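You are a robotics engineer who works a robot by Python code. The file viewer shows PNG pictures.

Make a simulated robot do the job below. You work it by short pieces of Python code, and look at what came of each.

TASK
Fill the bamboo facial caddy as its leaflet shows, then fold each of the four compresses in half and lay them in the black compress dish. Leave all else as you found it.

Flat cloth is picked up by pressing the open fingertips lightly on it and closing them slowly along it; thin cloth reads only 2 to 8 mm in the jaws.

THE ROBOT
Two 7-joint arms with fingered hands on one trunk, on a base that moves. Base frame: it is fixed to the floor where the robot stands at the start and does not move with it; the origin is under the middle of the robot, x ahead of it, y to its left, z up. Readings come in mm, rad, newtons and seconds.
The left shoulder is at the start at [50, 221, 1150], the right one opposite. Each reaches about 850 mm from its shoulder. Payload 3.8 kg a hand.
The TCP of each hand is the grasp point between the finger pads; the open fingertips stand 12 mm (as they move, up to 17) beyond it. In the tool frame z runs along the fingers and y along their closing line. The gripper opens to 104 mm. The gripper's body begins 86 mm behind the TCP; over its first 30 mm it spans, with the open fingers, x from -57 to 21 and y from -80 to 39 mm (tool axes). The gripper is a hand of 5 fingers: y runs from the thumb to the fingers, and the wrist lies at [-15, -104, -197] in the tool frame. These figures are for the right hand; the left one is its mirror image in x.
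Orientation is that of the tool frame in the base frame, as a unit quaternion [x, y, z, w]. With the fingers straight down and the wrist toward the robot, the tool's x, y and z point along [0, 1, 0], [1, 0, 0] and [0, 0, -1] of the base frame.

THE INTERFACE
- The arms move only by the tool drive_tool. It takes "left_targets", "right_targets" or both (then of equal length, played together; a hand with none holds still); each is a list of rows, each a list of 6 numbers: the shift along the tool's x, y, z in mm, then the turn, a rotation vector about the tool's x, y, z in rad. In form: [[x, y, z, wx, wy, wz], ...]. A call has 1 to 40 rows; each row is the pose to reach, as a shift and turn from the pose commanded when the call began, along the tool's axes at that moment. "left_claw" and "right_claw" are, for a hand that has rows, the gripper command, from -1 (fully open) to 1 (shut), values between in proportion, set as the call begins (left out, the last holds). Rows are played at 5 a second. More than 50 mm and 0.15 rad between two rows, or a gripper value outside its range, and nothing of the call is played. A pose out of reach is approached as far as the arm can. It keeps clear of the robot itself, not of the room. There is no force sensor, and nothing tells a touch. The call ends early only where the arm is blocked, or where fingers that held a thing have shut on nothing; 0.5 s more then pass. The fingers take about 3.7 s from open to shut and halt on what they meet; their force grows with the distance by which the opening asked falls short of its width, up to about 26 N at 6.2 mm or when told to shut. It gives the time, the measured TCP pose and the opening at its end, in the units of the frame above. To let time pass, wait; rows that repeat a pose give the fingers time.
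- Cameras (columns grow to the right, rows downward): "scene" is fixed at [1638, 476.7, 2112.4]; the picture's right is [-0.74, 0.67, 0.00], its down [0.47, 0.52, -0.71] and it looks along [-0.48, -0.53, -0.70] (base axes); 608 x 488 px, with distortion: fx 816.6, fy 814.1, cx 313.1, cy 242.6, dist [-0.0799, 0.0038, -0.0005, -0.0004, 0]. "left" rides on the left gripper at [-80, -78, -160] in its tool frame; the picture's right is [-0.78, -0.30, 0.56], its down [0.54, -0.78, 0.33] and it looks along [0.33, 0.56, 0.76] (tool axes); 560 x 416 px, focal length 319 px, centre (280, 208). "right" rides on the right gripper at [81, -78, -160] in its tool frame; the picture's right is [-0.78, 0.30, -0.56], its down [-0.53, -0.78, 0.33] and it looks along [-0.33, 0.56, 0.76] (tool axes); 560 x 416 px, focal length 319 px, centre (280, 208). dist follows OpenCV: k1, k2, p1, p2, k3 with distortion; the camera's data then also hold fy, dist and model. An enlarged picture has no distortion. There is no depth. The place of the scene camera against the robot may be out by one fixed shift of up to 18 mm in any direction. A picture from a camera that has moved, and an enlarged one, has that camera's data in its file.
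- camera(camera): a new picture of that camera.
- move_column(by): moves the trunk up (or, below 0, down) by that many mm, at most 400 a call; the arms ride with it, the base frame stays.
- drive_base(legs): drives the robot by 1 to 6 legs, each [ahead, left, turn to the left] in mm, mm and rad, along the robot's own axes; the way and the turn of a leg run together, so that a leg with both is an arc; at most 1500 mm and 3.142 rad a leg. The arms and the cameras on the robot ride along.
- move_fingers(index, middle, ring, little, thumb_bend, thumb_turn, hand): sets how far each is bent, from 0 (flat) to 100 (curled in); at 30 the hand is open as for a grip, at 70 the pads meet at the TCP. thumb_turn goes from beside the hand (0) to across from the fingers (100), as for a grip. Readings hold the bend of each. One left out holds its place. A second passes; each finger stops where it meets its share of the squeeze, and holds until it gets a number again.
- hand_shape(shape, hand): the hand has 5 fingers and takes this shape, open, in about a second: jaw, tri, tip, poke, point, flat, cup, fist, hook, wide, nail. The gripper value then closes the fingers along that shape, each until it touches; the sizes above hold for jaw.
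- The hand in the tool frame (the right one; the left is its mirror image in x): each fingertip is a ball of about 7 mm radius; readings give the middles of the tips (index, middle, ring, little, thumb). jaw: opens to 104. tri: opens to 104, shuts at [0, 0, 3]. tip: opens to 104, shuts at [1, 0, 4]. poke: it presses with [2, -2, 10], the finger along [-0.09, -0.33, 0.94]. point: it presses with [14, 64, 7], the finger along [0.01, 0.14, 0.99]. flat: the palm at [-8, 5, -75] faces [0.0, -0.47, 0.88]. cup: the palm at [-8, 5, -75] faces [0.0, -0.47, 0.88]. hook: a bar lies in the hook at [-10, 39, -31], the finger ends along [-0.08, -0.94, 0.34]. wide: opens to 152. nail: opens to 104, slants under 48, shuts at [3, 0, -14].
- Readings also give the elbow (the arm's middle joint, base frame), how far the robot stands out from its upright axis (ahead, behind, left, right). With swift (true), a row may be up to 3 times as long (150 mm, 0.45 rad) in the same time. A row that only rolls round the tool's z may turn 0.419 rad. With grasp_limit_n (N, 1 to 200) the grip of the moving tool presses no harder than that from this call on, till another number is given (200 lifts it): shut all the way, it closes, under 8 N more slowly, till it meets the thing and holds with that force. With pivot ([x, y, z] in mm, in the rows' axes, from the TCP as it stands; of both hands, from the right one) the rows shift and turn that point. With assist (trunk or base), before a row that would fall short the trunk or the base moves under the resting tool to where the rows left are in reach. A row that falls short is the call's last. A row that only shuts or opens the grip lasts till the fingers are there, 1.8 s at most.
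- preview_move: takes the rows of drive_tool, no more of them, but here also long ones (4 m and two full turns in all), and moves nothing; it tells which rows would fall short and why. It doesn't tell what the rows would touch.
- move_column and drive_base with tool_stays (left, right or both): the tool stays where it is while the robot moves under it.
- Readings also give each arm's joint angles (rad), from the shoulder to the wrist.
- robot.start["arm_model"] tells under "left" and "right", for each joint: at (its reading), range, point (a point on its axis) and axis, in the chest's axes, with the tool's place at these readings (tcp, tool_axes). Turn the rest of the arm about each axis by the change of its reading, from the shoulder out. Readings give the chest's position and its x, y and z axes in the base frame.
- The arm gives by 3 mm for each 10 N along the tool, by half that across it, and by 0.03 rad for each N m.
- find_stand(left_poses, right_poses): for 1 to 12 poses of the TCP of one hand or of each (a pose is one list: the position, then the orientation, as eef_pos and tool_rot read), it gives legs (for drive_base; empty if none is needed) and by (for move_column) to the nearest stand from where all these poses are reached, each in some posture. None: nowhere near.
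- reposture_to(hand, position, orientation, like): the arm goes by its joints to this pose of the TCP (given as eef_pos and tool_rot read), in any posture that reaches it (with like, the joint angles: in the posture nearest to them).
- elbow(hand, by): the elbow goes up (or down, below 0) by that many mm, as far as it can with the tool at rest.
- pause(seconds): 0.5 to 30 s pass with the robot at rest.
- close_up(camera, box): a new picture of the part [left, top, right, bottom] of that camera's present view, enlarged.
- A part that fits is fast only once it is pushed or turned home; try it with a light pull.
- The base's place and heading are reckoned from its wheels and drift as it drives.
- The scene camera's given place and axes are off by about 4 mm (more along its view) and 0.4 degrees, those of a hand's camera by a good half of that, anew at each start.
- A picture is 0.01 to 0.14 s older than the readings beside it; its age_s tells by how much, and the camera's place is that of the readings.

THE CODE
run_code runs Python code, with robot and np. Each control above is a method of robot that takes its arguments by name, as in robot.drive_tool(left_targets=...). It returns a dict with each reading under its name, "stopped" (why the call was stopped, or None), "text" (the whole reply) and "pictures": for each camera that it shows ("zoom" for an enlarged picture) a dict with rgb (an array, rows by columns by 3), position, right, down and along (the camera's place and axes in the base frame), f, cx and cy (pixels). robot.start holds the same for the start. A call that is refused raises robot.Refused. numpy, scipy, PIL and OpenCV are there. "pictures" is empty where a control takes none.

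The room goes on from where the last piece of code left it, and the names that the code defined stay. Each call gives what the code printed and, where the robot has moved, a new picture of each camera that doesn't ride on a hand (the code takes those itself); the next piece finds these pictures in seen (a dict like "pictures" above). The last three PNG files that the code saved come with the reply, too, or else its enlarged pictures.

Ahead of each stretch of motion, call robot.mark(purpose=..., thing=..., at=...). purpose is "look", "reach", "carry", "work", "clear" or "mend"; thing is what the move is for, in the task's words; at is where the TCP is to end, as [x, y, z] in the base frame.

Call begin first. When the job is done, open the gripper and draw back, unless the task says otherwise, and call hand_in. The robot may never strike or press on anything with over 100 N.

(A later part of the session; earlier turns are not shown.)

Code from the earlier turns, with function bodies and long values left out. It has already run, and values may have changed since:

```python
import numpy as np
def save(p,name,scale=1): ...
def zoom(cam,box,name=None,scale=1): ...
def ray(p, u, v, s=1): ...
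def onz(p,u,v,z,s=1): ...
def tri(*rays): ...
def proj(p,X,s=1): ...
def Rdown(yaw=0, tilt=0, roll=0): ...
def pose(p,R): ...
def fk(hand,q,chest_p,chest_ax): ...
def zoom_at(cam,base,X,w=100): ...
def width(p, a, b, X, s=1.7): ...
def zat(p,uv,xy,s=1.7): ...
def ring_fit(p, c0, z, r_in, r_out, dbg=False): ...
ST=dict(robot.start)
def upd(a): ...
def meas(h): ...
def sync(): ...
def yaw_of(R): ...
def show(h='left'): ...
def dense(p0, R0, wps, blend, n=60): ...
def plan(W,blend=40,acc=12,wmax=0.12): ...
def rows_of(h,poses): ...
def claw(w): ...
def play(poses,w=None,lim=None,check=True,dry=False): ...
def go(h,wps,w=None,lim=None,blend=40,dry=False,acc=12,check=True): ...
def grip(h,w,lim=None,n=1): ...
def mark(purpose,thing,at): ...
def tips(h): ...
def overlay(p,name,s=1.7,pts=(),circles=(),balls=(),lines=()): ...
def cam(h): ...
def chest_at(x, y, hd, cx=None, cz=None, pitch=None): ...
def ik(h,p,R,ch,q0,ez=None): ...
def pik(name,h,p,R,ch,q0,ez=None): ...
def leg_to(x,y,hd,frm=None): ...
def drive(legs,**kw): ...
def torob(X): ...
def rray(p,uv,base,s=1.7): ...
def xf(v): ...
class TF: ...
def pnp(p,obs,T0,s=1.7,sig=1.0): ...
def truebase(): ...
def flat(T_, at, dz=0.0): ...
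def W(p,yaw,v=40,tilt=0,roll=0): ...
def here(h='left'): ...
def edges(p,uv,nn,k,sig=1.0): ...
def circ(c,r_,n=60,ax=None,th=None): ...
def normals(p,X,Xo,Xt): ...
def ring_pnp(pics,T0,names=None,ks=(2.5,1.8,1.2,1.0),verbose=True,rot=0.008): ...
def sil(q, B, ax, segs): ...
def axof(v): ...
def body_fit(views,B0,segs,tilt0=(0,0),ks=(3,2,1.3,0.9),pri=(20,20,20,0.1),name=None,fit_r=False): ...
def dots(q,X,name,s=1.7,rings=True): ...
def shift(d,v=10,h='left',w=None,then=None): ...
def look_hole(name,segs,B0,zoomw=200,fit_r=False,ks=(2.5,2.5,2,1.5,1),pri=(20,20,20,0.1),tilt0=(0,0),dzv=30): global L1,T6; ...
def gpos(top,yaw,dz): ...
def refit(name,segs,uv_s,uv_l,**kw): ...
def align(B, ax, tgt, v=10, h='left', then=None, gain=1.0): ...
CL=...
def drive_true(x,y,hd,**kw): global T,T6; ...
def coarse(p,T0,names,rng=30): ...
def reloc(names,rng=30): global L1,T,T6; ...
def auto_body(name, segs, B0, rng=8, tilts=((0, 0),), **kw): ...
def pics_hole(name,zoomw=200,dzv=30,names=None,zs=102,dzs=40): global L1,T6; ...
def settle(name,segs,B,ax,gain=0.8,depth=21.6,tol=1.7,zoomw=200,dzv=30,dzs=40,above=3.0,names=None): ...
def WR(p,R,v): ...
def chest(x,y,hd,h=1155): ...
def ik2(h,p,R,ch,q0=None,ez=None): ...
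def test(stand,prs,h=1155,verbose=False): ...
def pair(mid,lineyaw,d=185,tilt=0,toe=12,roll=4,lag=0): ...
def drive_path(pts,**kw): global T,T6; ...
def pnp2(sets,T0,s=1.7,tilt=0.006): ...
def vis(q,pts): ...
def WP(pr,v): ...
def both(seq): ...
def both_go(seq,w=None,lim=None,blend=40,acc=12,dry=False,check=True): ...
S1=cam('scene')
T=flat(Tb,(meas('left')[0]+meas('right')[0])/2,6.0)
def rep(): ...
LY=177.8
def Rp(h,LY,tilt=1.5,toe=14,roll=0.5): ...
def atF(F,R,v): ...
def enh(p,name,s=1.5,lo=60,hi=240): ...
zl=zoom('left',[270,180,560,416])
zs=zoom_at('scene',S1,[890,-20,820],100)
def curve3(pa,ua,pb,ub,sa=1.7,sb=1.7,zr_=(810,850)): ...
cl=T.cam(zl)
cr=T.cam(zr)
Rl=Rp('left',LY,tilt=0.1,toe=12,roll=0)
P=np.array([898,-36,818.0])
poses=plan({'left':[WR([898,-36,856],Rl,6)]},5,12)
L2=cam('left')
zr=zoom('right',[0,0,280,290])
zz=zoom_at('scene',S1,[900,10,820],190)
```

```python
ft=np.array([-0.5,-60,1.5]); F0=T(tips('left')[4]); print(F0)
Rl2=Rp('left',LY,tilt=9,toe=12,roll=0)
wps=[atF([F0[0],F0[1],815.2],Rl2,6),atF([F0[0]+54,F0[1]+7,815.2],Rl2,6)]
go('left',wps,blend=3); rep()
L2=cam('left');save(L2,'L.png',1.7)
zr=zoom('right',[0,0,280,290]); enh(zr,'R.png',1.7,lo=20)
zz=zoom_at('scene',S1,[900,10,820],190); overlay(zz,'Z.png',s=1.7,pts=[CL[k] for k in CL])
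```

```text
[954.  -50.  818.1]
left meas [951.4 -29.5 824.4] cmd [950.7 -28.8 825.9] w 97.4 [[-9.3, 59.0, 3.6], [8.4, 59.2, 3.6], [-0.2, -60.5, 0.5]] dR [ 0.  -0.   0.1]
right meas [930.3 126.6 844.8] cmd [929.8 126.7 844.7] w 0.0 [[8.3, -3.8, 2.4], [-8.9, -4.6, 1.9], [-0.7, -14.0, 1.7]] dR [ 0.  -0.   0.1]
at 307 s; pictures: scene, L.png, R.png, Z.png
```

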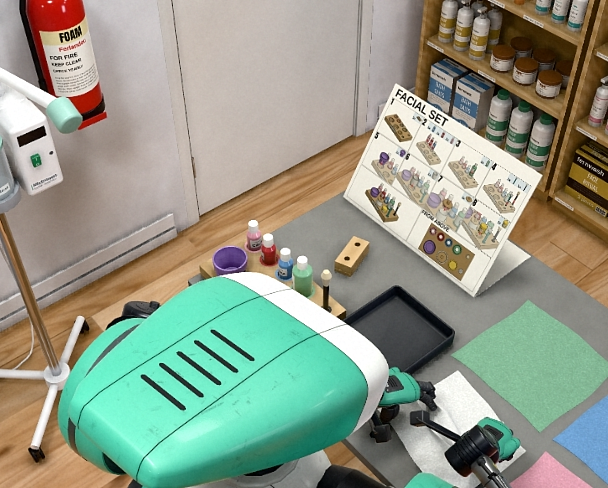

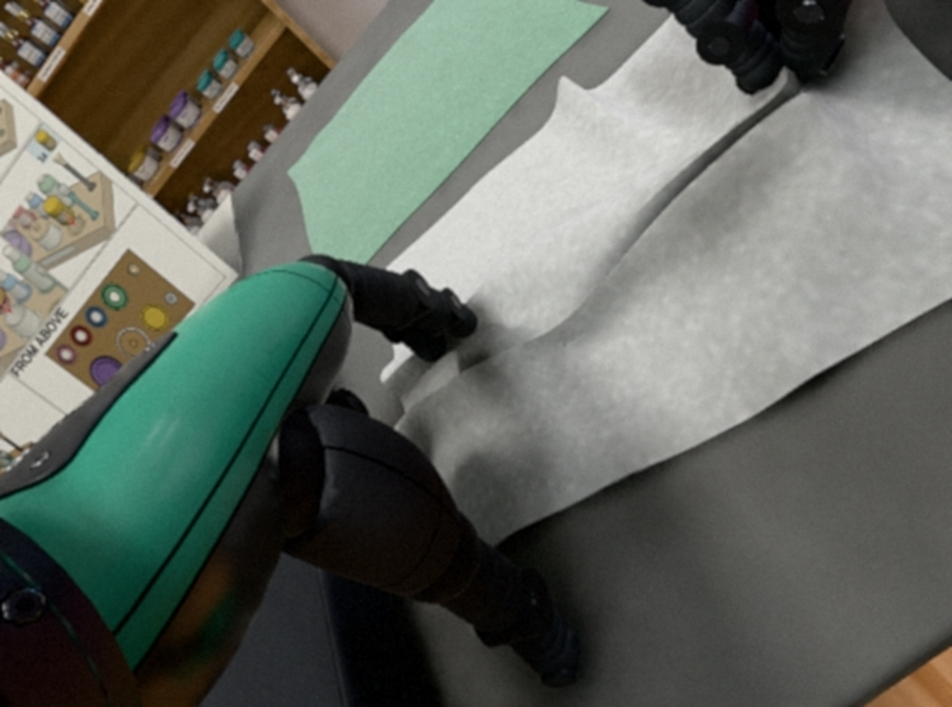

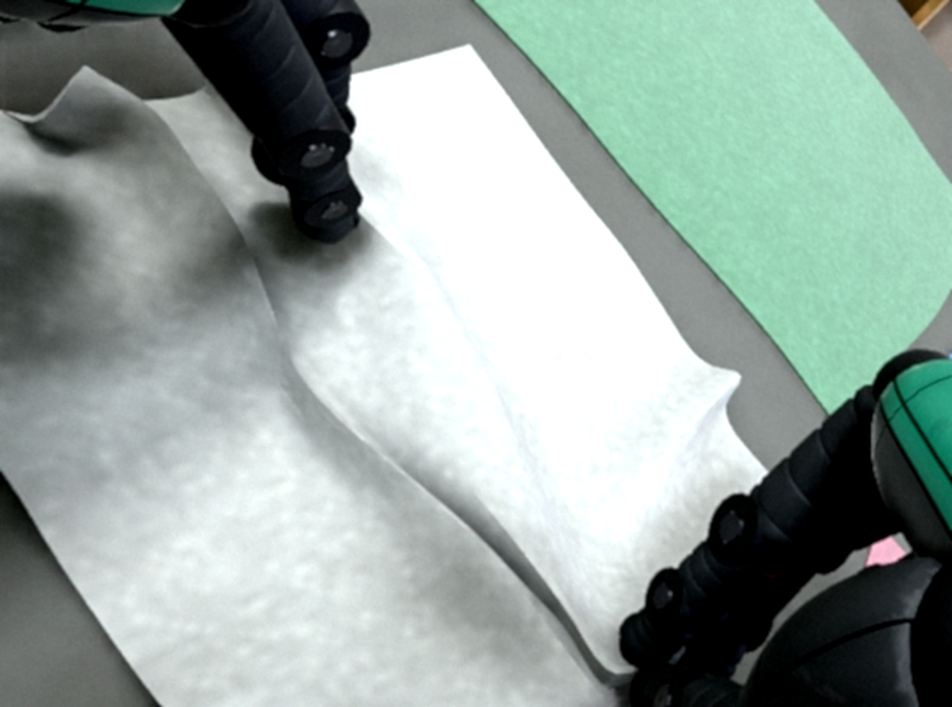

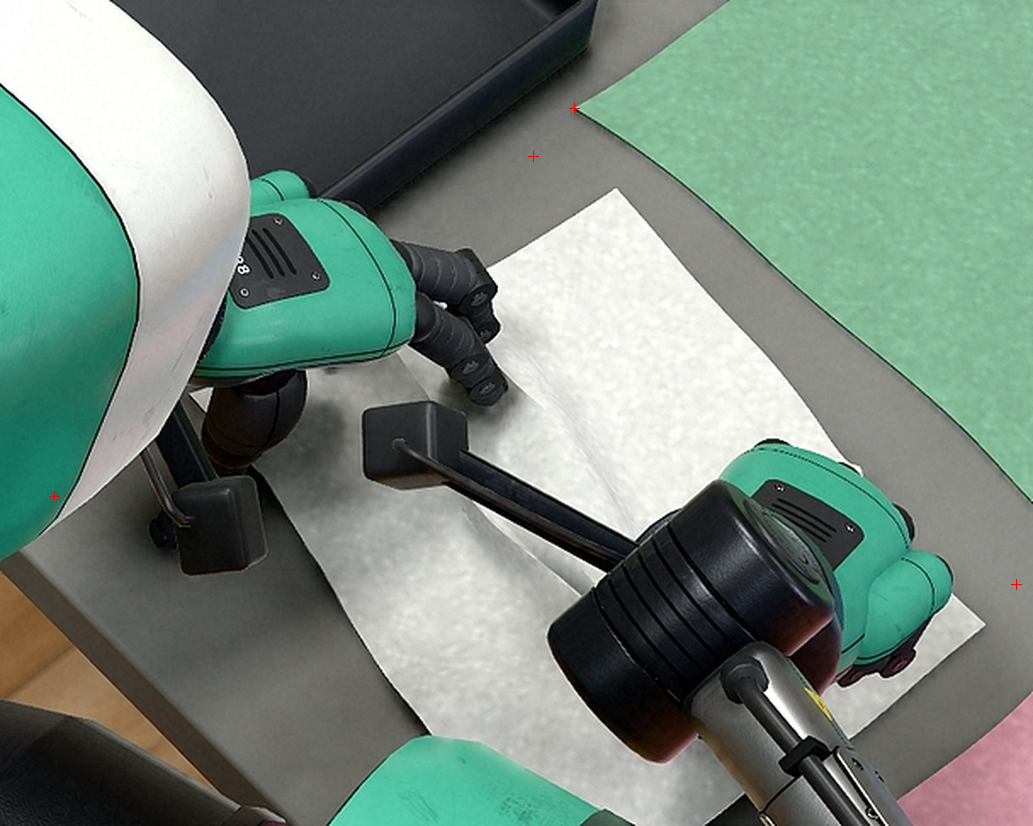

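```python
ft=np.array([-0.5,-36,3.0]); pl,Rc=here('left')
Rl2=Rp('left',LY,tilt=11,toe=12,roll=0)
poses=plan({'left':[WR(pl+[0,0,18],Rc,12),atF([940,-45,846],Rl2,14),atF([940,-45,826],Rl2,10),atF([940,-45,814],Rl2,4)]},10,12); print(len(poses['left']))
a=play(poses,w=56); rep(); print([T(t) for t in tips('left')[[0,1,4]]])
```

```text
10
left meas [906.8 -36.4 826.5] cmd [906.2 -36.7 823.7] w 54.2 [[-9.1, 35.3, 4.9], [8.7, 35.7, 4.3], [1.1, -35.1, 3.0]] dR [ 0.1 -0.2  0.2]
right meas [931.  127.  845.3] cmd [929.8 126.7 844.7] w 0.0 [[8.3, -3.8, 2.4], [-8.9, -4.6, 1.9], [-0.7, -14.0, 1.7]] dR [-0.1  0.1  0. ]
[array([874.5, -18.8, 827.9]), array([869.9, -35.9, 829.2]), array([939.3, -46.1, 817.1])]
at 309 s; pictures: scene
```

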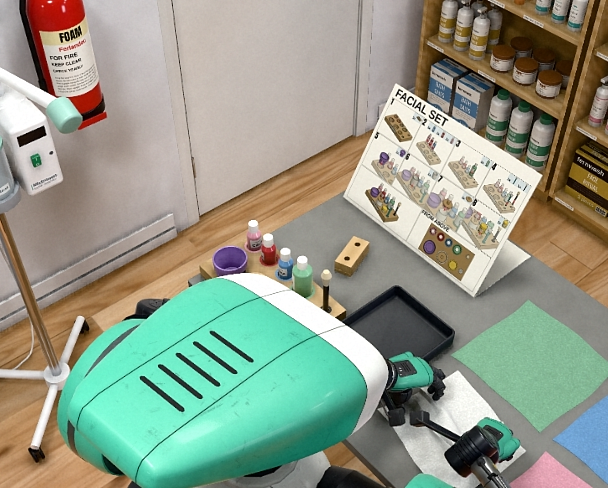

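```python
go('left',[atF([995,-39,814.4],Rl2,6)]); rep(); print([T(t) for t in tips('left')[[0,1,4]]])
L2=cam('left');save(L2,'L.png',1.7)
zr=zoom('right',[0,0,280,290]); enh(zr,'R.png',1.7,lo=20,hi=255)
zz=zoom_at('scene',S1,[900,10,820],190); overlay(zz,'Z.png',s=1.7,pts=[CL[k] for k in CL])
```

```text
left meas [957.9 -30.8 826.9] cmd [961.2 -30.7 824.1] w 58.2 [[-9.1, 35.3, 4.9], [8.7, 35.7, 4.3], [-0.1, -37.0, 2.7]] dR [-0.2 -0.1  0.2]
right meas [930.2 126.8 844.8] cmd [929.8 126.7 844.7] w 0.0 [[8.3, -3.8, 2.4], [-8.9, -4.6, 1.9], [-0.7, -14.0, 1.7]] dR [ 0.  -0.   0.1]
[array([925.7, -13.2, 828.4]), array([921.1, -30.4, 829.8]), array([992.6, -39.9, 817.2])]
at 312 s; pictures: scene, L.png, R.png, Z.png
```

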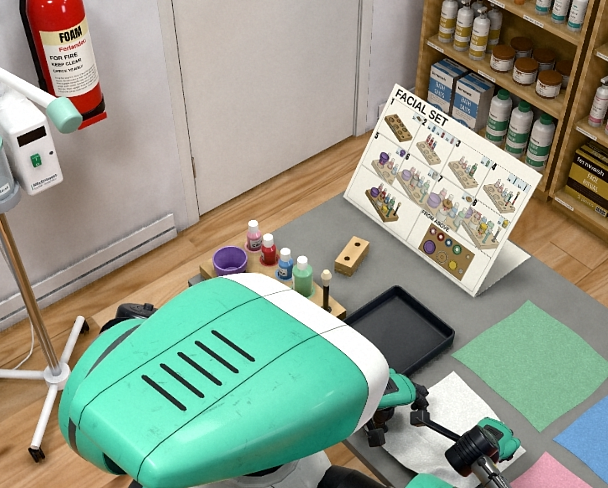

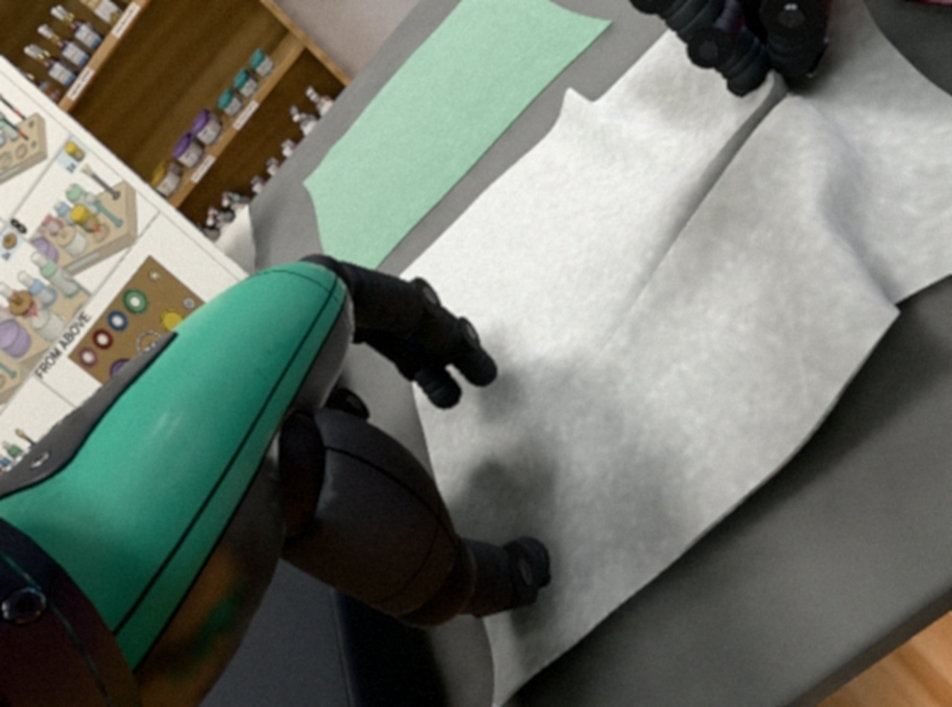

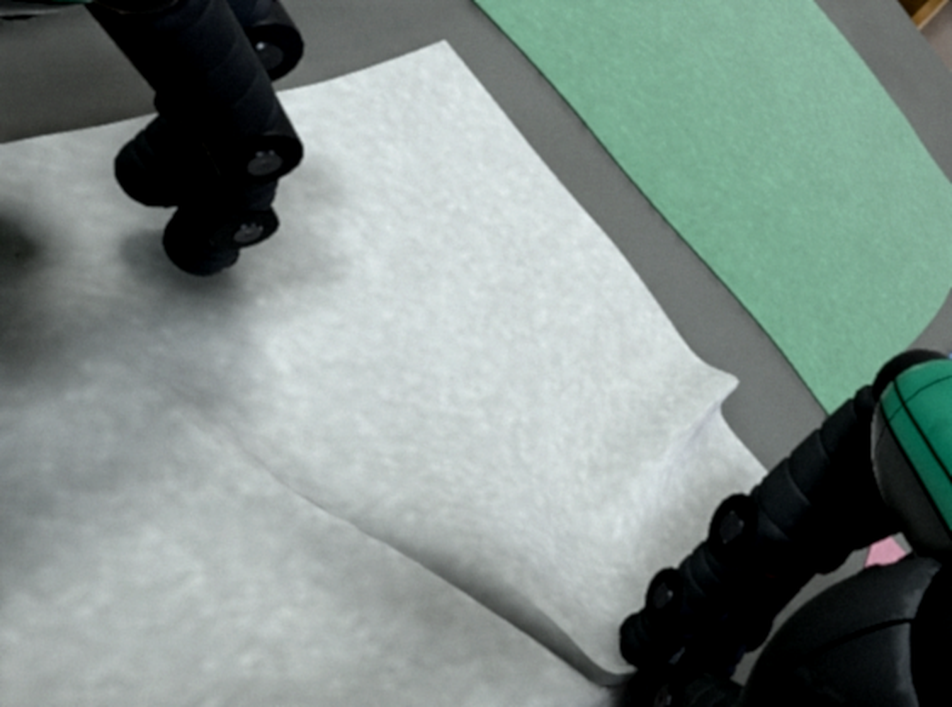

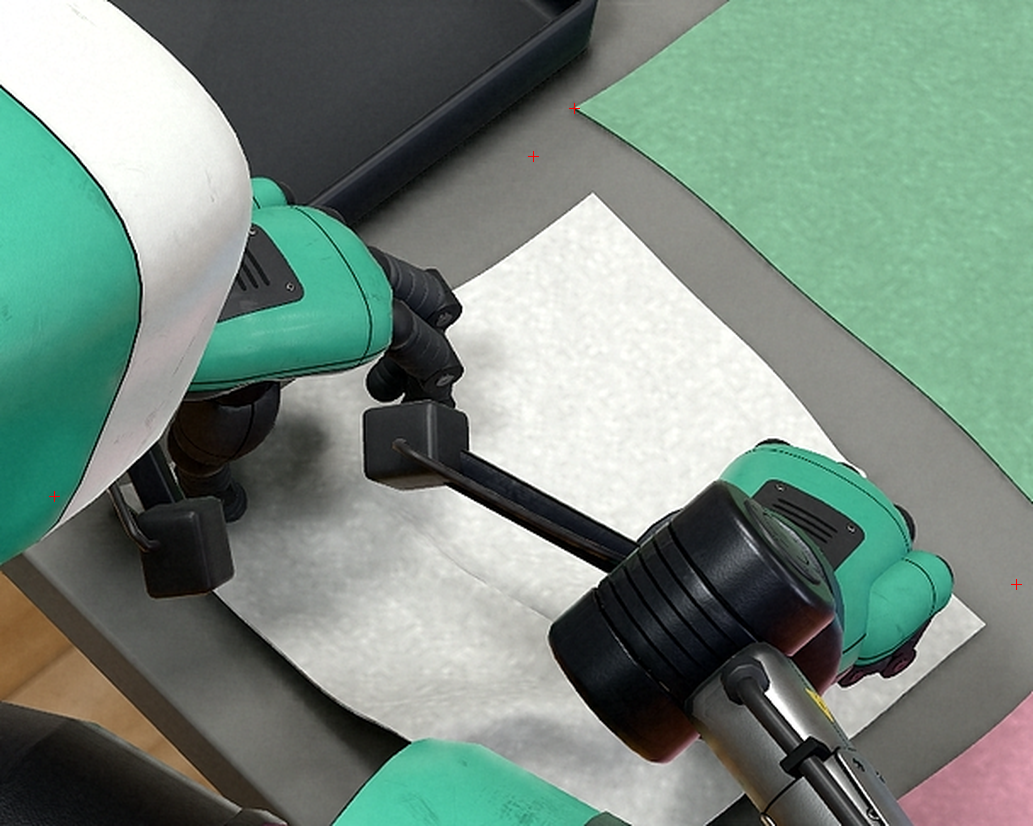

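```python
cl=T.cam(L2)
w1=onz(zz,593,193,814,1.7); print('w1',w1,'w2',onz(cl,496,712,811,1.7),[onz(cl,*uv,811,1.7) for uv in[(415,390),(435,480),(487,640),(600,620)]],[onz(zz,*uv,814,1.7) for uv in[(460,287),(300,378),(215,592),(660,260)]])
```

```text
w1 [792.7 -47.3 814. ] w2 [1020.4  -73.7  811. ] [array([883.3, -52.3, 811. ]), array([935.1, -61.7, 811. ]), array([1001.7,  -67.2,  811. ]), array([1019.7,  -30.3,  811. ])] [array([860.4, -52. , 814. ]), array([931.8, -63.9, 814. ]), array([1016.1,  -23.5,  814. ]), array([797.4, -11.1, 814. ])]
at 312 s; pictures: none, as the robot has not moved
```

```python
pl,Rc=here('left'); Rl=Rp('left',LY,tilt=0.7,toe=13,roll=0)
P=np.array([908,-34,817.4])
mark('reach','white compress',T.inv()(P))
go('left',[WR(pl+[0,0,12],Rc,10),WR(P+[0,0,18],Rl,14),WR(P+[0,0,7],Rl,8),WR(P,Rl,4)],blend=8); rep()
a=grip('left',30,n=5); rep()
L2=cam('left');save(L2,'L.png',1.7)
zr=zoom('right',[0,0,200,150]); enh(zr,'R.png',1.7,lo=0,hi=230)
```

```text
left meas [907.7 -34.2 820.1] cmd [908.  -34.  817.4] w 56.2 [[-9.1, 35.3, 4.9], [9.0, 33.7, 2.9], [-0.1, -37.0, 2.7]] dR [-0.  -0.   0.1]
right meas [930.7 126.6 845. ] cmd [929.8 126.7 844.7] w 0.0 [[8.3, -3.8, 2.4], [-8.9, -4.6, 1.9], [-0.7, -14.0, 1.7]] dR [-0.1  0.1  0. ]
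left meas [906.1 -34.3 819.7] cmd [908.  -34.  817.4] w 14.6 [[-7.8, 10.3, 2.7], [9.1, 11.7, 2.8], [0.1, -10.4, 1.8]] dR [-0.5 -0.   0.1]
right meas [930.5 126.6 845. ] cmd [929.8 126.7 844.7] w 0.0 [[8.3, -3.8, 2.4], [-8.9, -4.6, 1.9], [-0.7, -14.0, 1.7]] dR [-0.1  0.1  0. ]
at 316 s; pictures: scene, L.png, R.png
```

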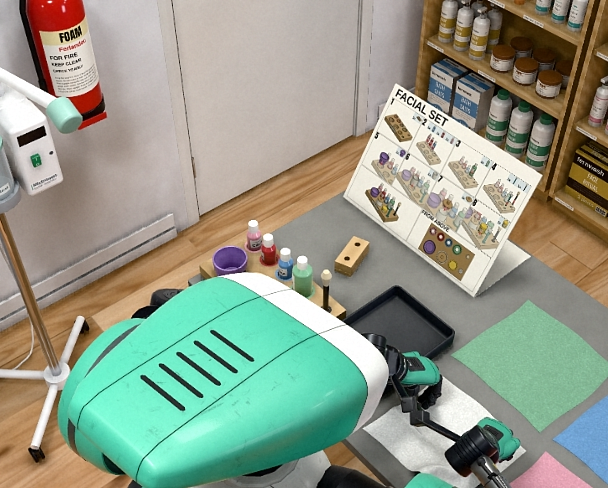

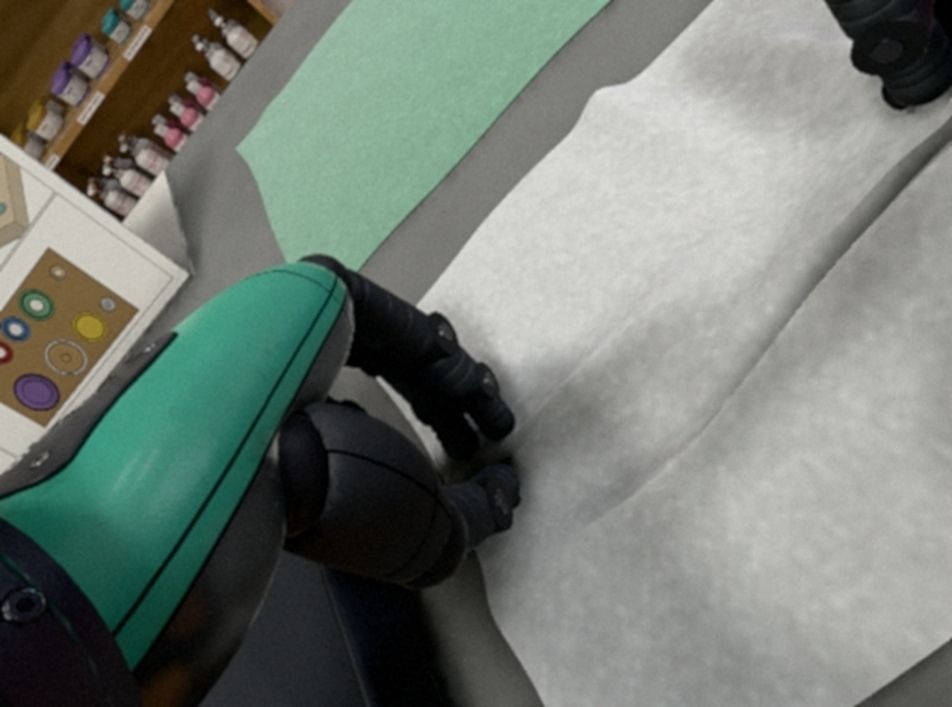

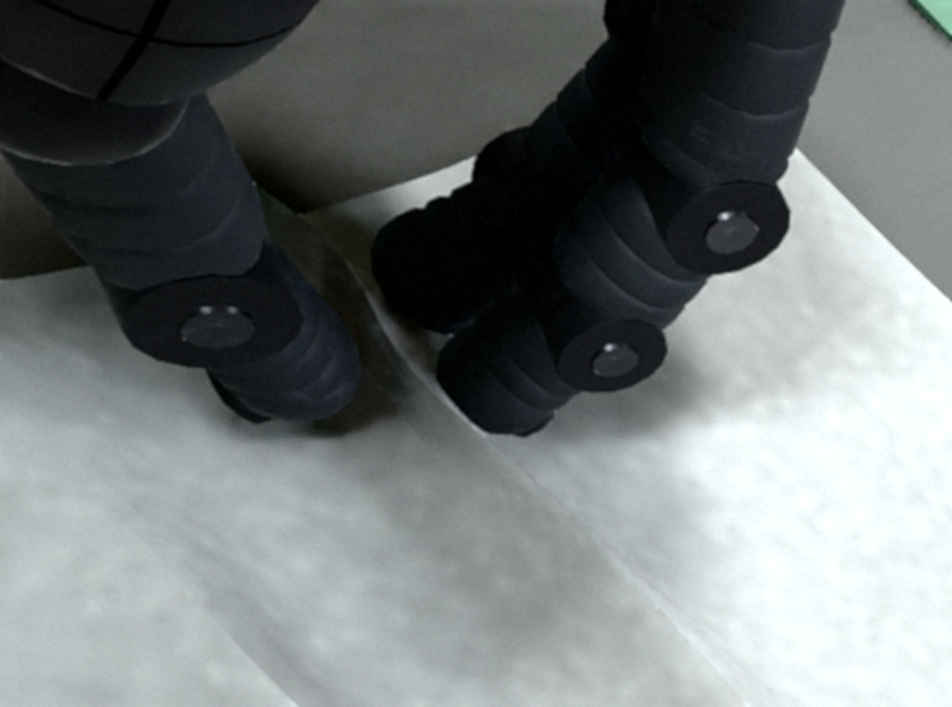

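```python
cl=T.cam(L2)
zz=zoom_at('scene',S1,[900,10,820],190); overlay(zz,'Z.png',s=1.7,pts=[[792.7,-47.3,814],[1020.4,-73.7,814]])
print([onz(cl,*uv,811,1.7) for uv in[(860,705),(950,640),(543,705),(420,303)]])
print([T(t) for t in tips('left')[[0,1,4]]],ST['left_bend'])
```

```text
[array([1016.5,    3.1,  811. ]), array([1017. ,   26.9,  811. ]), array([975.5, -65.5, 811. ]), array([818.3, -21.3, 811. ])]
[array([898.2, -24. , 817.2]), array([892.4, -40. , 817.2]), array([916.1, -37.1, 817.7])] [68.0, 67.0, 100.0, 100.0, 64.0, 100.0]
at 316 s; pictures: Z.png
```

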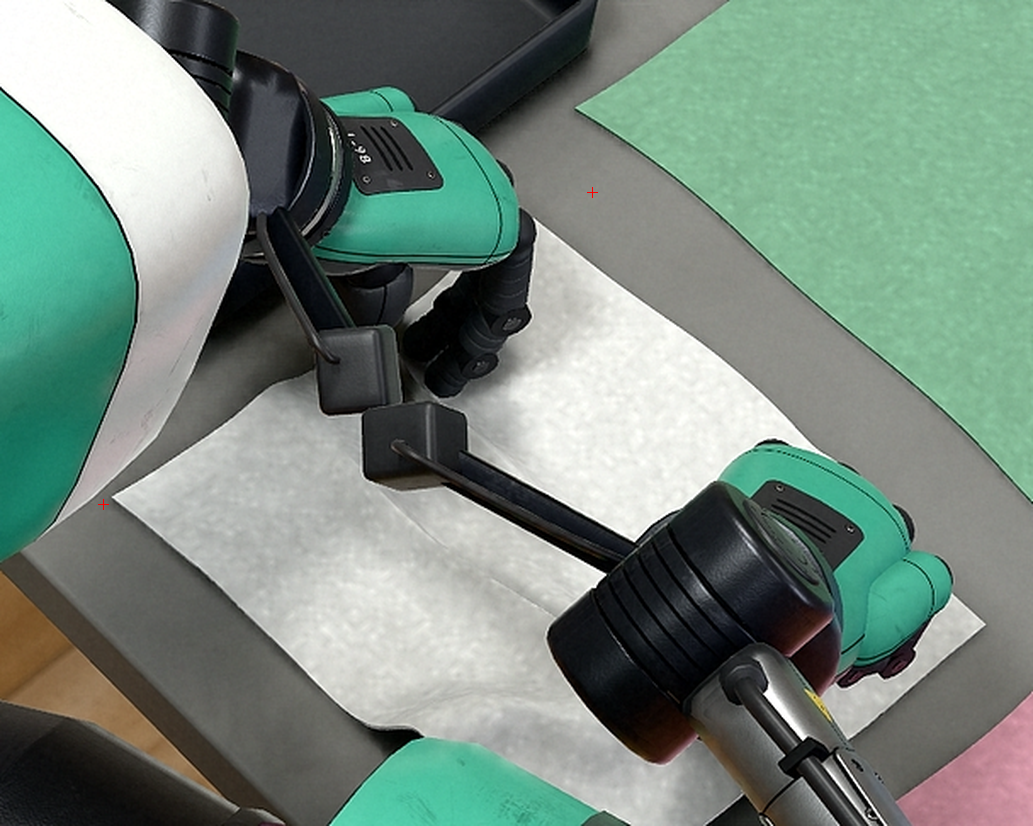

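```python
ft=np.array([0.6,11,2.7]); pl,Rc=here('left'); F0=pl+Rc@ft; print(F0)
go('left',[atF(F0+[0,0,1.0],Rp('left',LY,tilt=-3,toe=13,roll=0),4)],check=False)
a=upd(robot.move_fingers(hand='left',thumb_bend=50)); rep(); print(ST['left_bend'])
Rl=Rp('left',LY,tilt=3.5,toe=13,roll=0)
th=np.array(ST['left_fingertips'][4]); p=F0-Rl@ft; p[2]+=814.0-(p+Rl@np.array([0,th[1],3.0]))[2]
go('left',[WR(p,Rl,4)],check=False); rep(); print([T(t) for t in tips('left')[[0,1,4]]])
zr=zoom('right',[0,0,200,150]); enh(zr,'R.png',1.7,lo=0,hi=230)
```

```text
[897.2 -31.7 814.8]
left meas [909.1 -34.9 821.1] cmd [907.8 -34.  819.1] w 43.0 [[-7.8, 24.2, 2.7], [7.8, 24.2, 3.2], [2.7, -32.3, 2.8]] dR [-0.7  0.  -0.1]
right meas [931.1 126.3 845.4] cmd [929.8 126.7 844.7] w 0.0 [[8.3, -3.8, 2.4], [-8.9, -4.6, 1.9], [-0.7, -14.0, 1.7]] dR [-0.1  0.1  0. ]
[57.0, 58.0, 95.0, 96.0, 54.0, 100.0]
left meas [908.4 -34.  821.9] cmd [908.1 -34.  818.9] w 49.8 [[-9.5, 29.3, 4.1], [8.8, 28.9, 4.8], [1.4, -34.6, 3.0]] dR [ 0.1 -0.  -0.1]
right meas [931.  126.7 845.3] cmd [929.8 126.7 844.7] w 0.0 [[8.3, -3.8, 2.4], [-8.9, -4.6, 1.9], [-0.7, -14.0, 1.7]] dR [-0.1  0.1  0. ]
[array([882.4, -17.2, 819.4]), array([878. , -34.9, 818.9]), array([941.2, -44.4, 816.9])]
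at 322 s; pictures: scene, R.png
```

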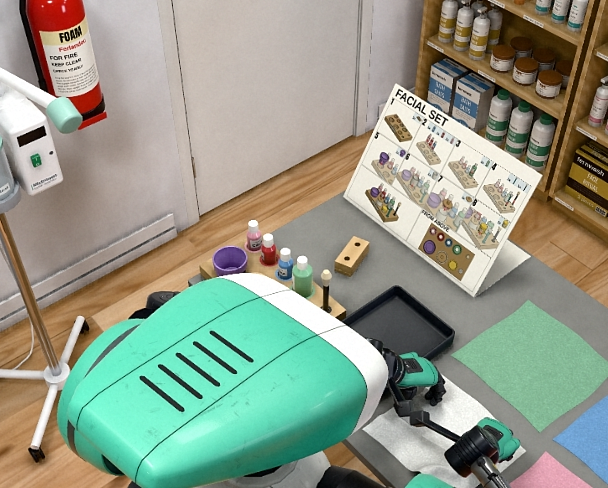

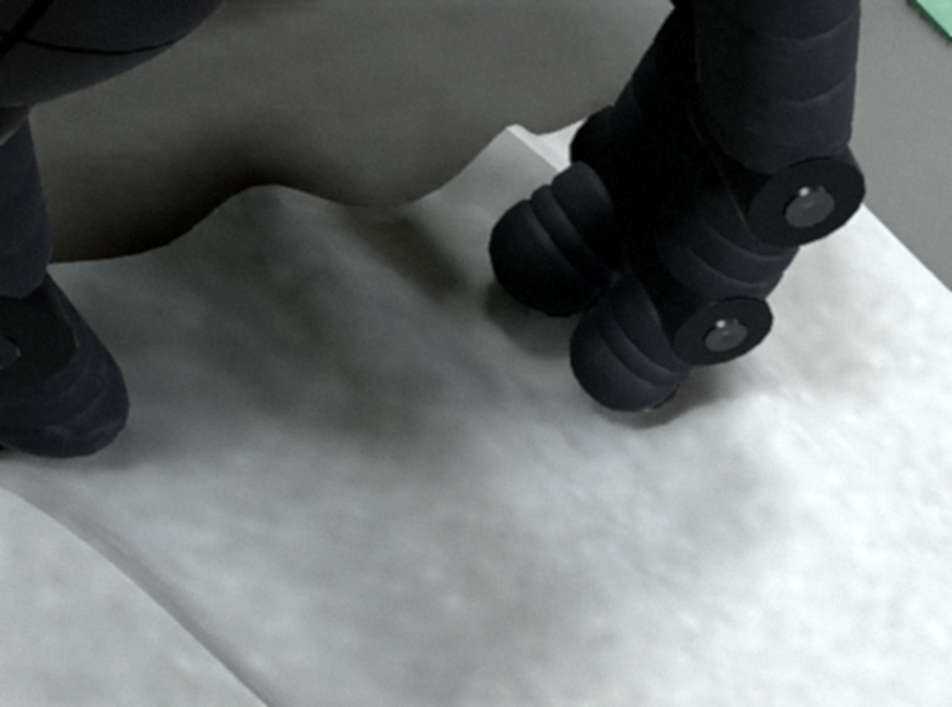

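```python
print(ST['left_bend'])
a=upd(robot.move_fingers(hand='left',thumb_bend=67)); rep(); print(ST['left_bend'],a['stopped']); print([T(t) for t in tips('left')[[0,1,4]]])
zr=zoom('right',[0,0,200,150]); enh(zr,'R.png',1.7,lo=0,hi=230)
L2=cam('left');save(L2,'L.png',1.7)
```

```text
[53.0, 53.0, 95.0, 96.0, 50.0, 100.0]
left meas [911.1 -34.4 822.7] cmd [908.1 -34.  818.9] w 46.2 [[-9.5, 29.3, 4.1], [8.8, 28.9, 4.8], [1.5, -31.5, 4.4]] dR [ 0.6 -0.   0.1]
right meas [931.9 126.5 845.6] cmd [929.8 126.7 844.7] w 0.0 [[8.3, -3.8, 2.4], [-8.9, -4.6, 1.9], [-0.7, -14.0, 1.7]] dR [-0.2 -0.  -0. ]
[53.0, 53.0, 95.0, 96.0, 60.0, 100.0] None
[array([885.2, -17.5, 819.9]), array([880.7, -35.2, 819.4]), array([940.8, -44.1, 816.8])]
at 323 s; pictures: scene, R.png, L.png
```

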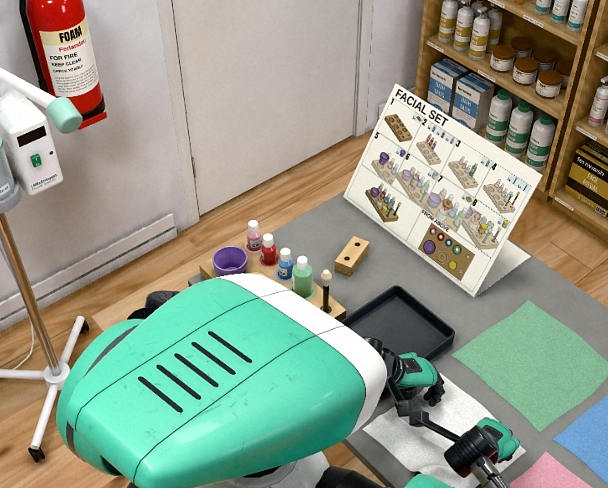

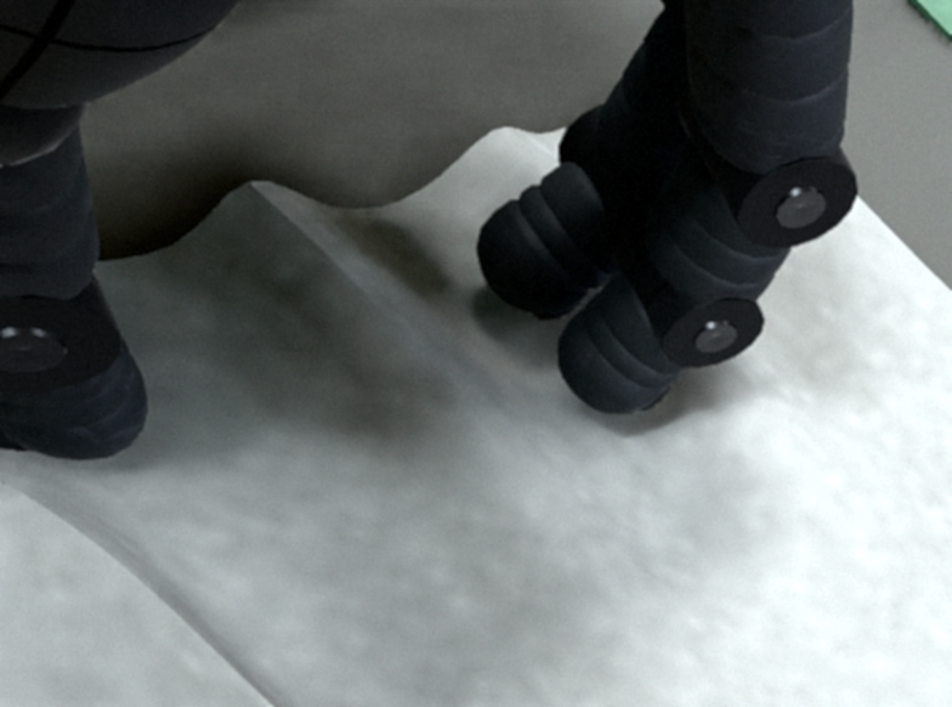

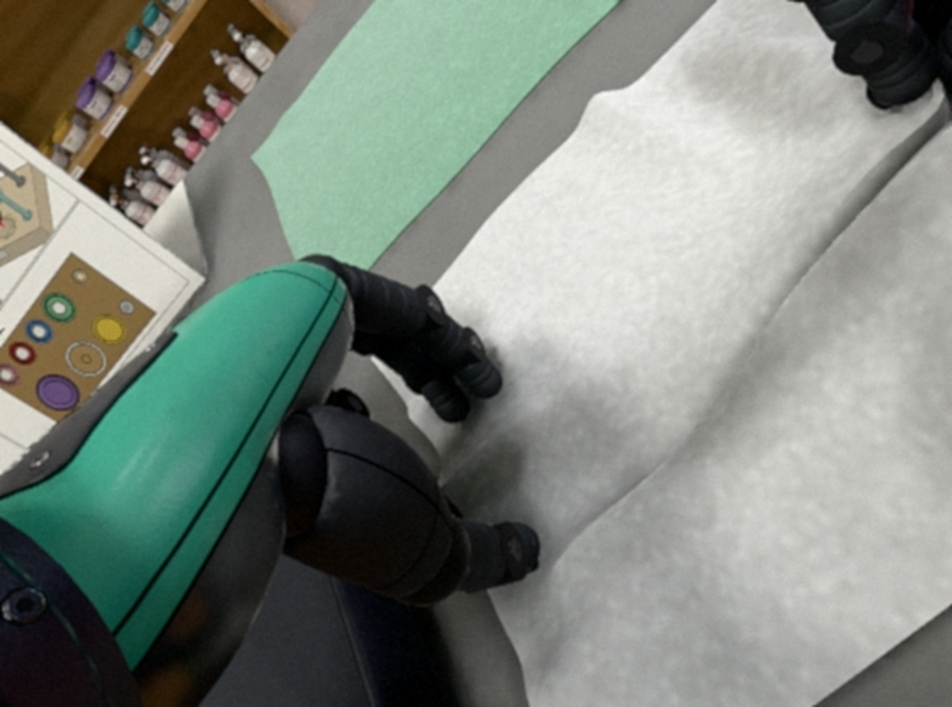

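```python
def sweep_rows(h,P,yawR,half,n_extra=5,t0=1.0,t1=3.0,rate=2.8):
    # P: TCP start (scene); the thumb stays put while the hand shifts toward it by 'half'
    n=int(np.ceil(half/rate)); out=[]
    for i in range(1,n+n_extra+1):
        f=min(1,i*rate/half); R=yawR(t0+(t1-t0)*f**2); d=-R[:,1].copy(); d[2]=0; d/=np.linalg.norm(d)
        out.append(WR(np.array(P)+d*half*f,R,5)[:2])
    return out
yR=lambda t:Rp('left',LY,tilt=t,toe=13,roll=0)
P=np.array([909.5,-34.3,817.6])
go('left',[WR(P,yR(1.0),4)],check=False); rep()
a=play({'left':sweep_rows('left',P,yR,23)},w=0,lim=200); rep(); print([T(t) for t in tips('left')[[0,1,4]]])
zr=zoom('right',[0,0,200,150]); enh(zr,'R.png',1.7,lo=0,hi=230)
L2=cam('left');save(L2,'L.png',1.7)
```

```text
left meas [911.8 -34.8 822.2] cmd [909.5 -34.3 817.6] w 44.5 [[-9.5, 29.3, 4.1], [8.1, 28.5, 5.0], [2.4, -28.8, 6.4]] dR [0.4 0.2 0. ]
right meas [931.8 126.4 845.7] cmd [929.8 126.7 844.7] w 0.0 [[8.3, -3.8, 2.4], [-8.9, -4.6, 1.9], [-0.7, -14.0, 1.7]] dR [-0.2 -0.  -0. ]
left meas [933.8 -40.2 819.5] cmd [931.7 -40.3 817.6] w 0.0 [[-5.5, -6.2, 0.9], [9.7, -11.4, -2.7], [0.3, -13.2, 1.2]] dR [ 0.2 -0.2  0.1]
right meas [931.1 126.8 845.4] cmd [929.8 126.7 844.7] w 0.0 [[8.3, -3.8, 2.4], [-8.9, -4.6, 1.9], [-0.7, -14.0, 1.7]] dR [-0.1  0.1  0. ]
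[array([941.2, -36.6, 818.3]), array([942.3, -52.6, 821.7]), array([946.4, -44. , 817.7])]
at 328 s; pictures: scene, R.png, L.png
```

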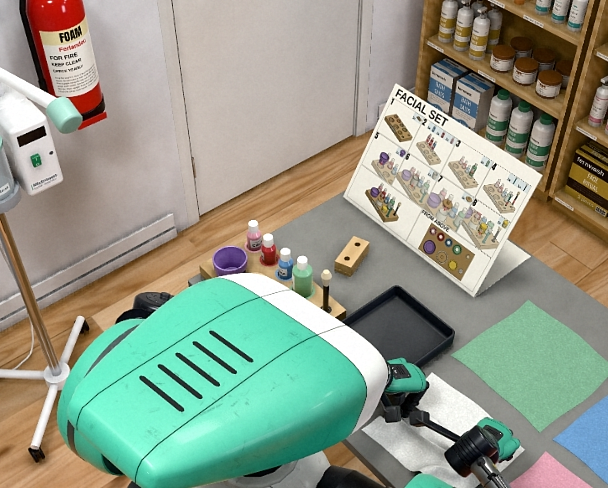

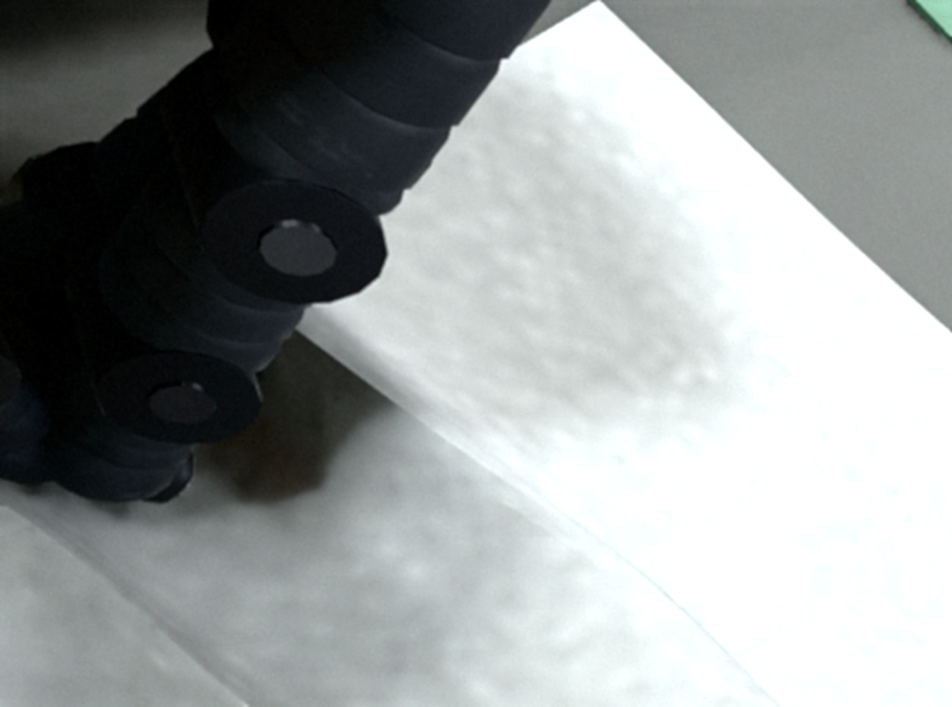

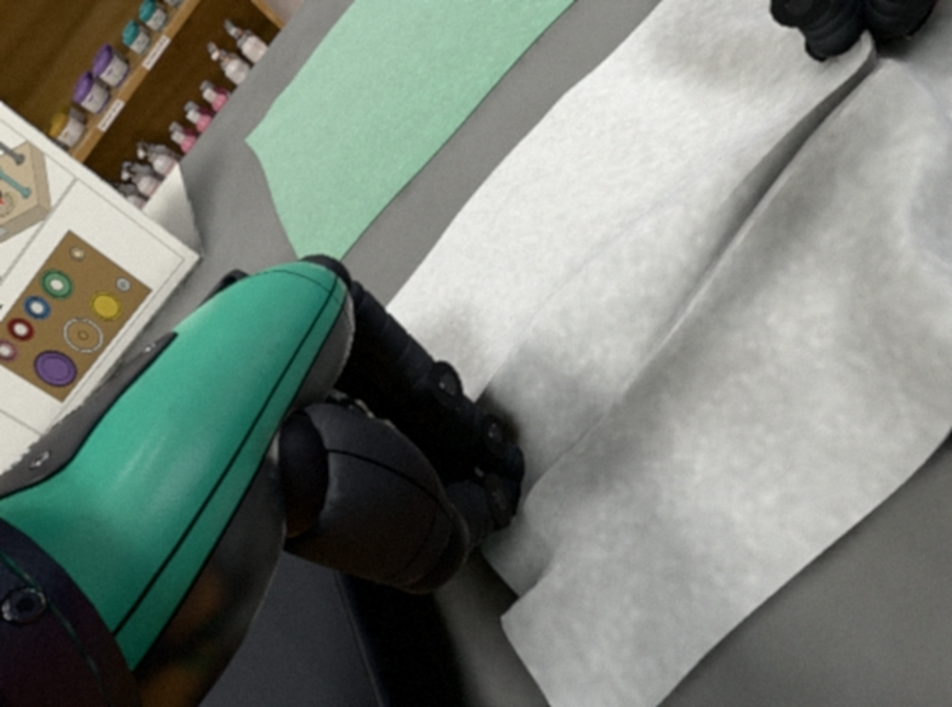

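```python
pl,Rc=here('left')
mark('mend','white compress',T.inv()([912,-35,852]))
go('left',[WR(pl+[0,0,16],Rc,8)],check=False)
poses=plan({'left':[WR([914,-36,852],yR(0.4),5)]},5,12); poses['left']+=[poses['left'][-1]]*max(0,9-len(poses['left']))
a=play(poses,w=54); rep()
zr=zoom('right',[0,0,280,290]); enh(zr,'R.png',1.7,lo=0,hi=255)
L2=cam('left');save(L2,'L.png',1.7)
zz=zoom_at('scene',S1,[900,10,820],190); overlay(zz,'Z.png',s=1.7,pts=[[792.7,-47.3,814],[1020.4,-73.7,814]])
```

```text
left meas [914.7 -36.2 850.3] cmd [914. -36. 852.] w 55.0 [[-9.0, 35.0, 5.2], [8.8, 36.3, 4.1], [0.7, -34.4, 3.1]] dR [-0.2  0.2  0.1]
right meas [930.2 126.5 844.7] cmd [929.8 126.7 844.7] w 0.0 [[8.3, -3.8, 2.4], [-8.9, -4.6, 1.9], [-0.7, -14.0, 1.7]] dR [ 0.  -0.   0.1]
at 331 s; pictures: scene, R.png, L.png, Z.png
```

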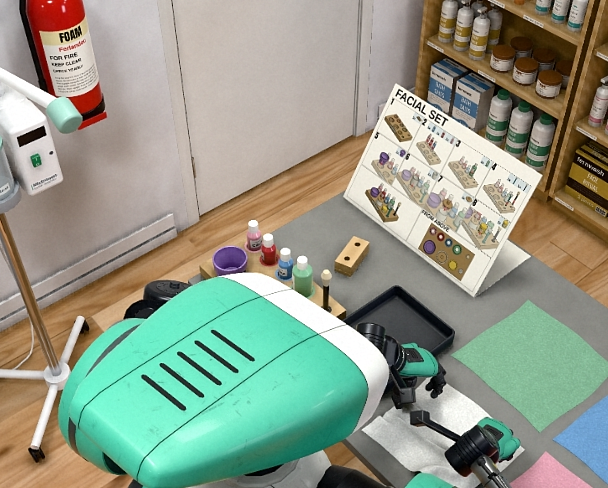

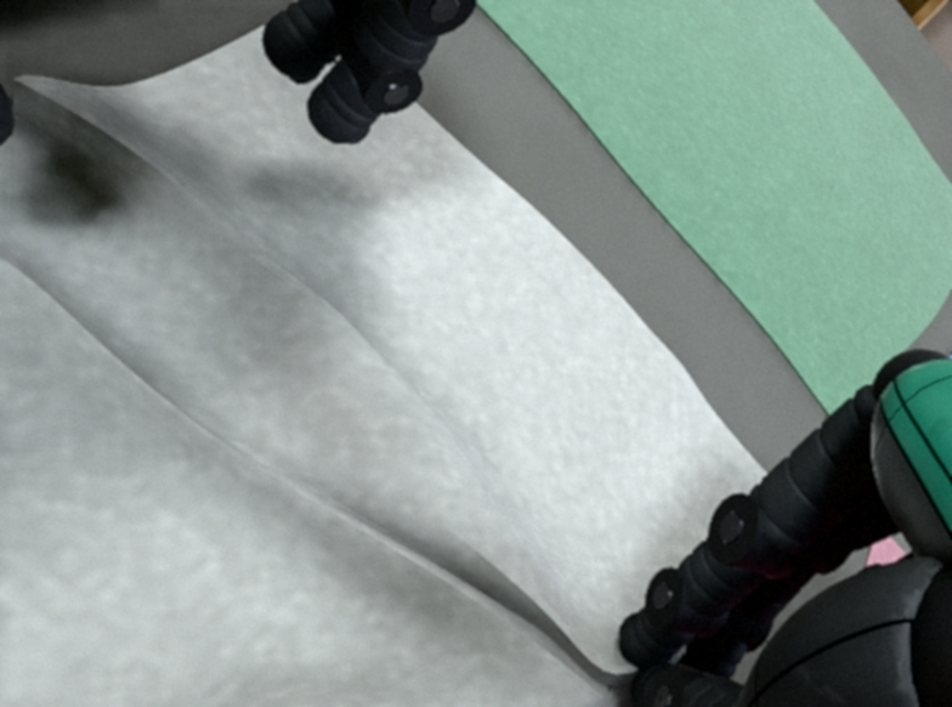

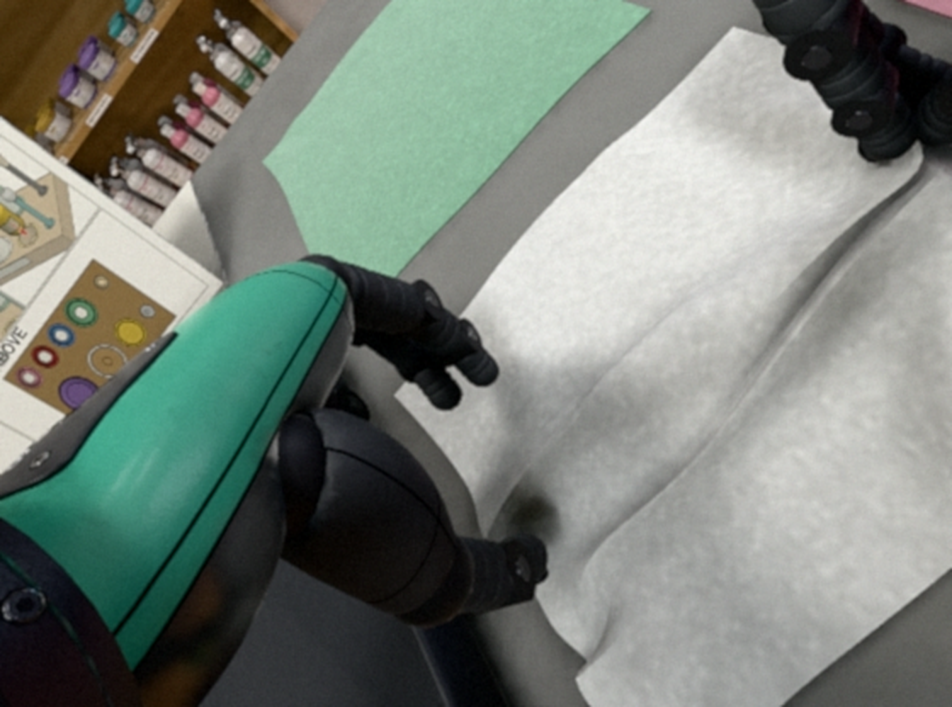

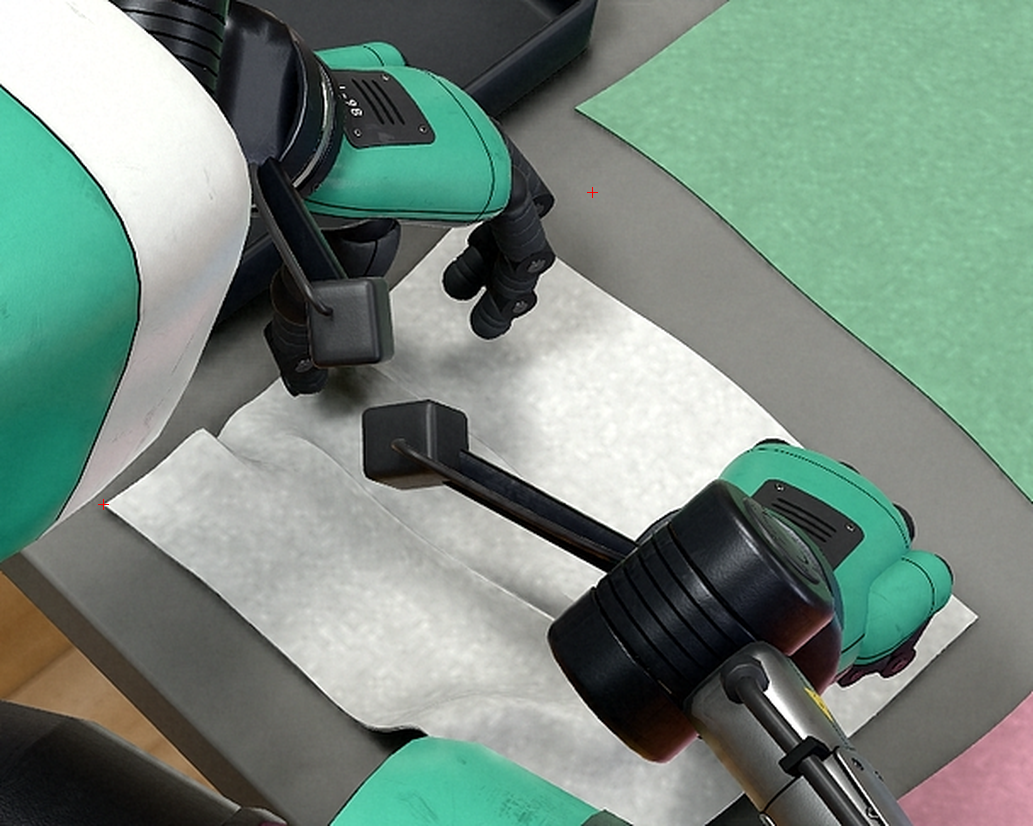

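```python
cl=T.cam(L2);cr=T.cam(zr)
print('w1',onz(cl,395,396,811,1.7),'w2',onz(zz,102,506,814,1.7))
print('edge',[onz(cl,*uv,811,1.7) for uv in[(440,450),(470,495),(540,600),(585,662),(578,680),(460,313),(520,240)]])
for z_ in(818,826): print(z_,[onz(cl,*uv,z_,1.7) for uv in[(483,533),(520,478),(600,380),(590,555),(690,465)]],[onz(cr,*uv,z_,1.7) for uv in[(18,78),(160,170),(330,300),(0,256),(200,425)]])
print([onz(zz,*uv,818,1.7) for uv in[(203,430),(290,435),(360,490),(380,368)]])
```

```text
w1 [827.1 -72.6 811. ] w2 [1021.1  -73.6  814. ]
edge [array([871.7, -67. , 811. ]), array([899.7, -66.1, 811. ]), array([952.1, -64.5, 811. ]), array([977.3, -62.6, 811. ]), array([980. , -68.3, 811. ]), array([821.7, -17.8, 811. ]), array([818.7,  29.3, 811. ])]
818 [array([920.1, -66.9, 818. ]), array([914.4, -40.8, 818. ]), array([908.9,   9.2, 818. ]), array([954.6, -36.3, 818. ]), array([955.2,  10.6, 818. ])] [array([917.3, -74.1, 818. ]), array([909.7, -42.8, 818. ]), array([904. ,   4.4, 818. ]), array([952.4, -39.4, 818. ]), array([952.4,  11.6, 818. ])]
826 [array([924. , -63.2, 826. ]), array([918.6, -38.1, 826. ]), array([913.2,   9.7, 826. ]), array([957. , -33.8, 826. ]), array([957.6,  11. , 826. ])] [array([922., -68., 826.]), array([914.8, -38.1, 826. ]), array([909.4,   7. , 826. ]), array([955.6, -34.8, 826. ]), array([955.7,  13.9, 826. ])]
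[array([975. , -70.1, 818. ]), array([953.7, -48.2, 818. ]), array([951.9, -16.4, 818. ]), array([909.8, -46.1, 818. ])]
at 331 s; pictures: none, as the robot has not moved
```

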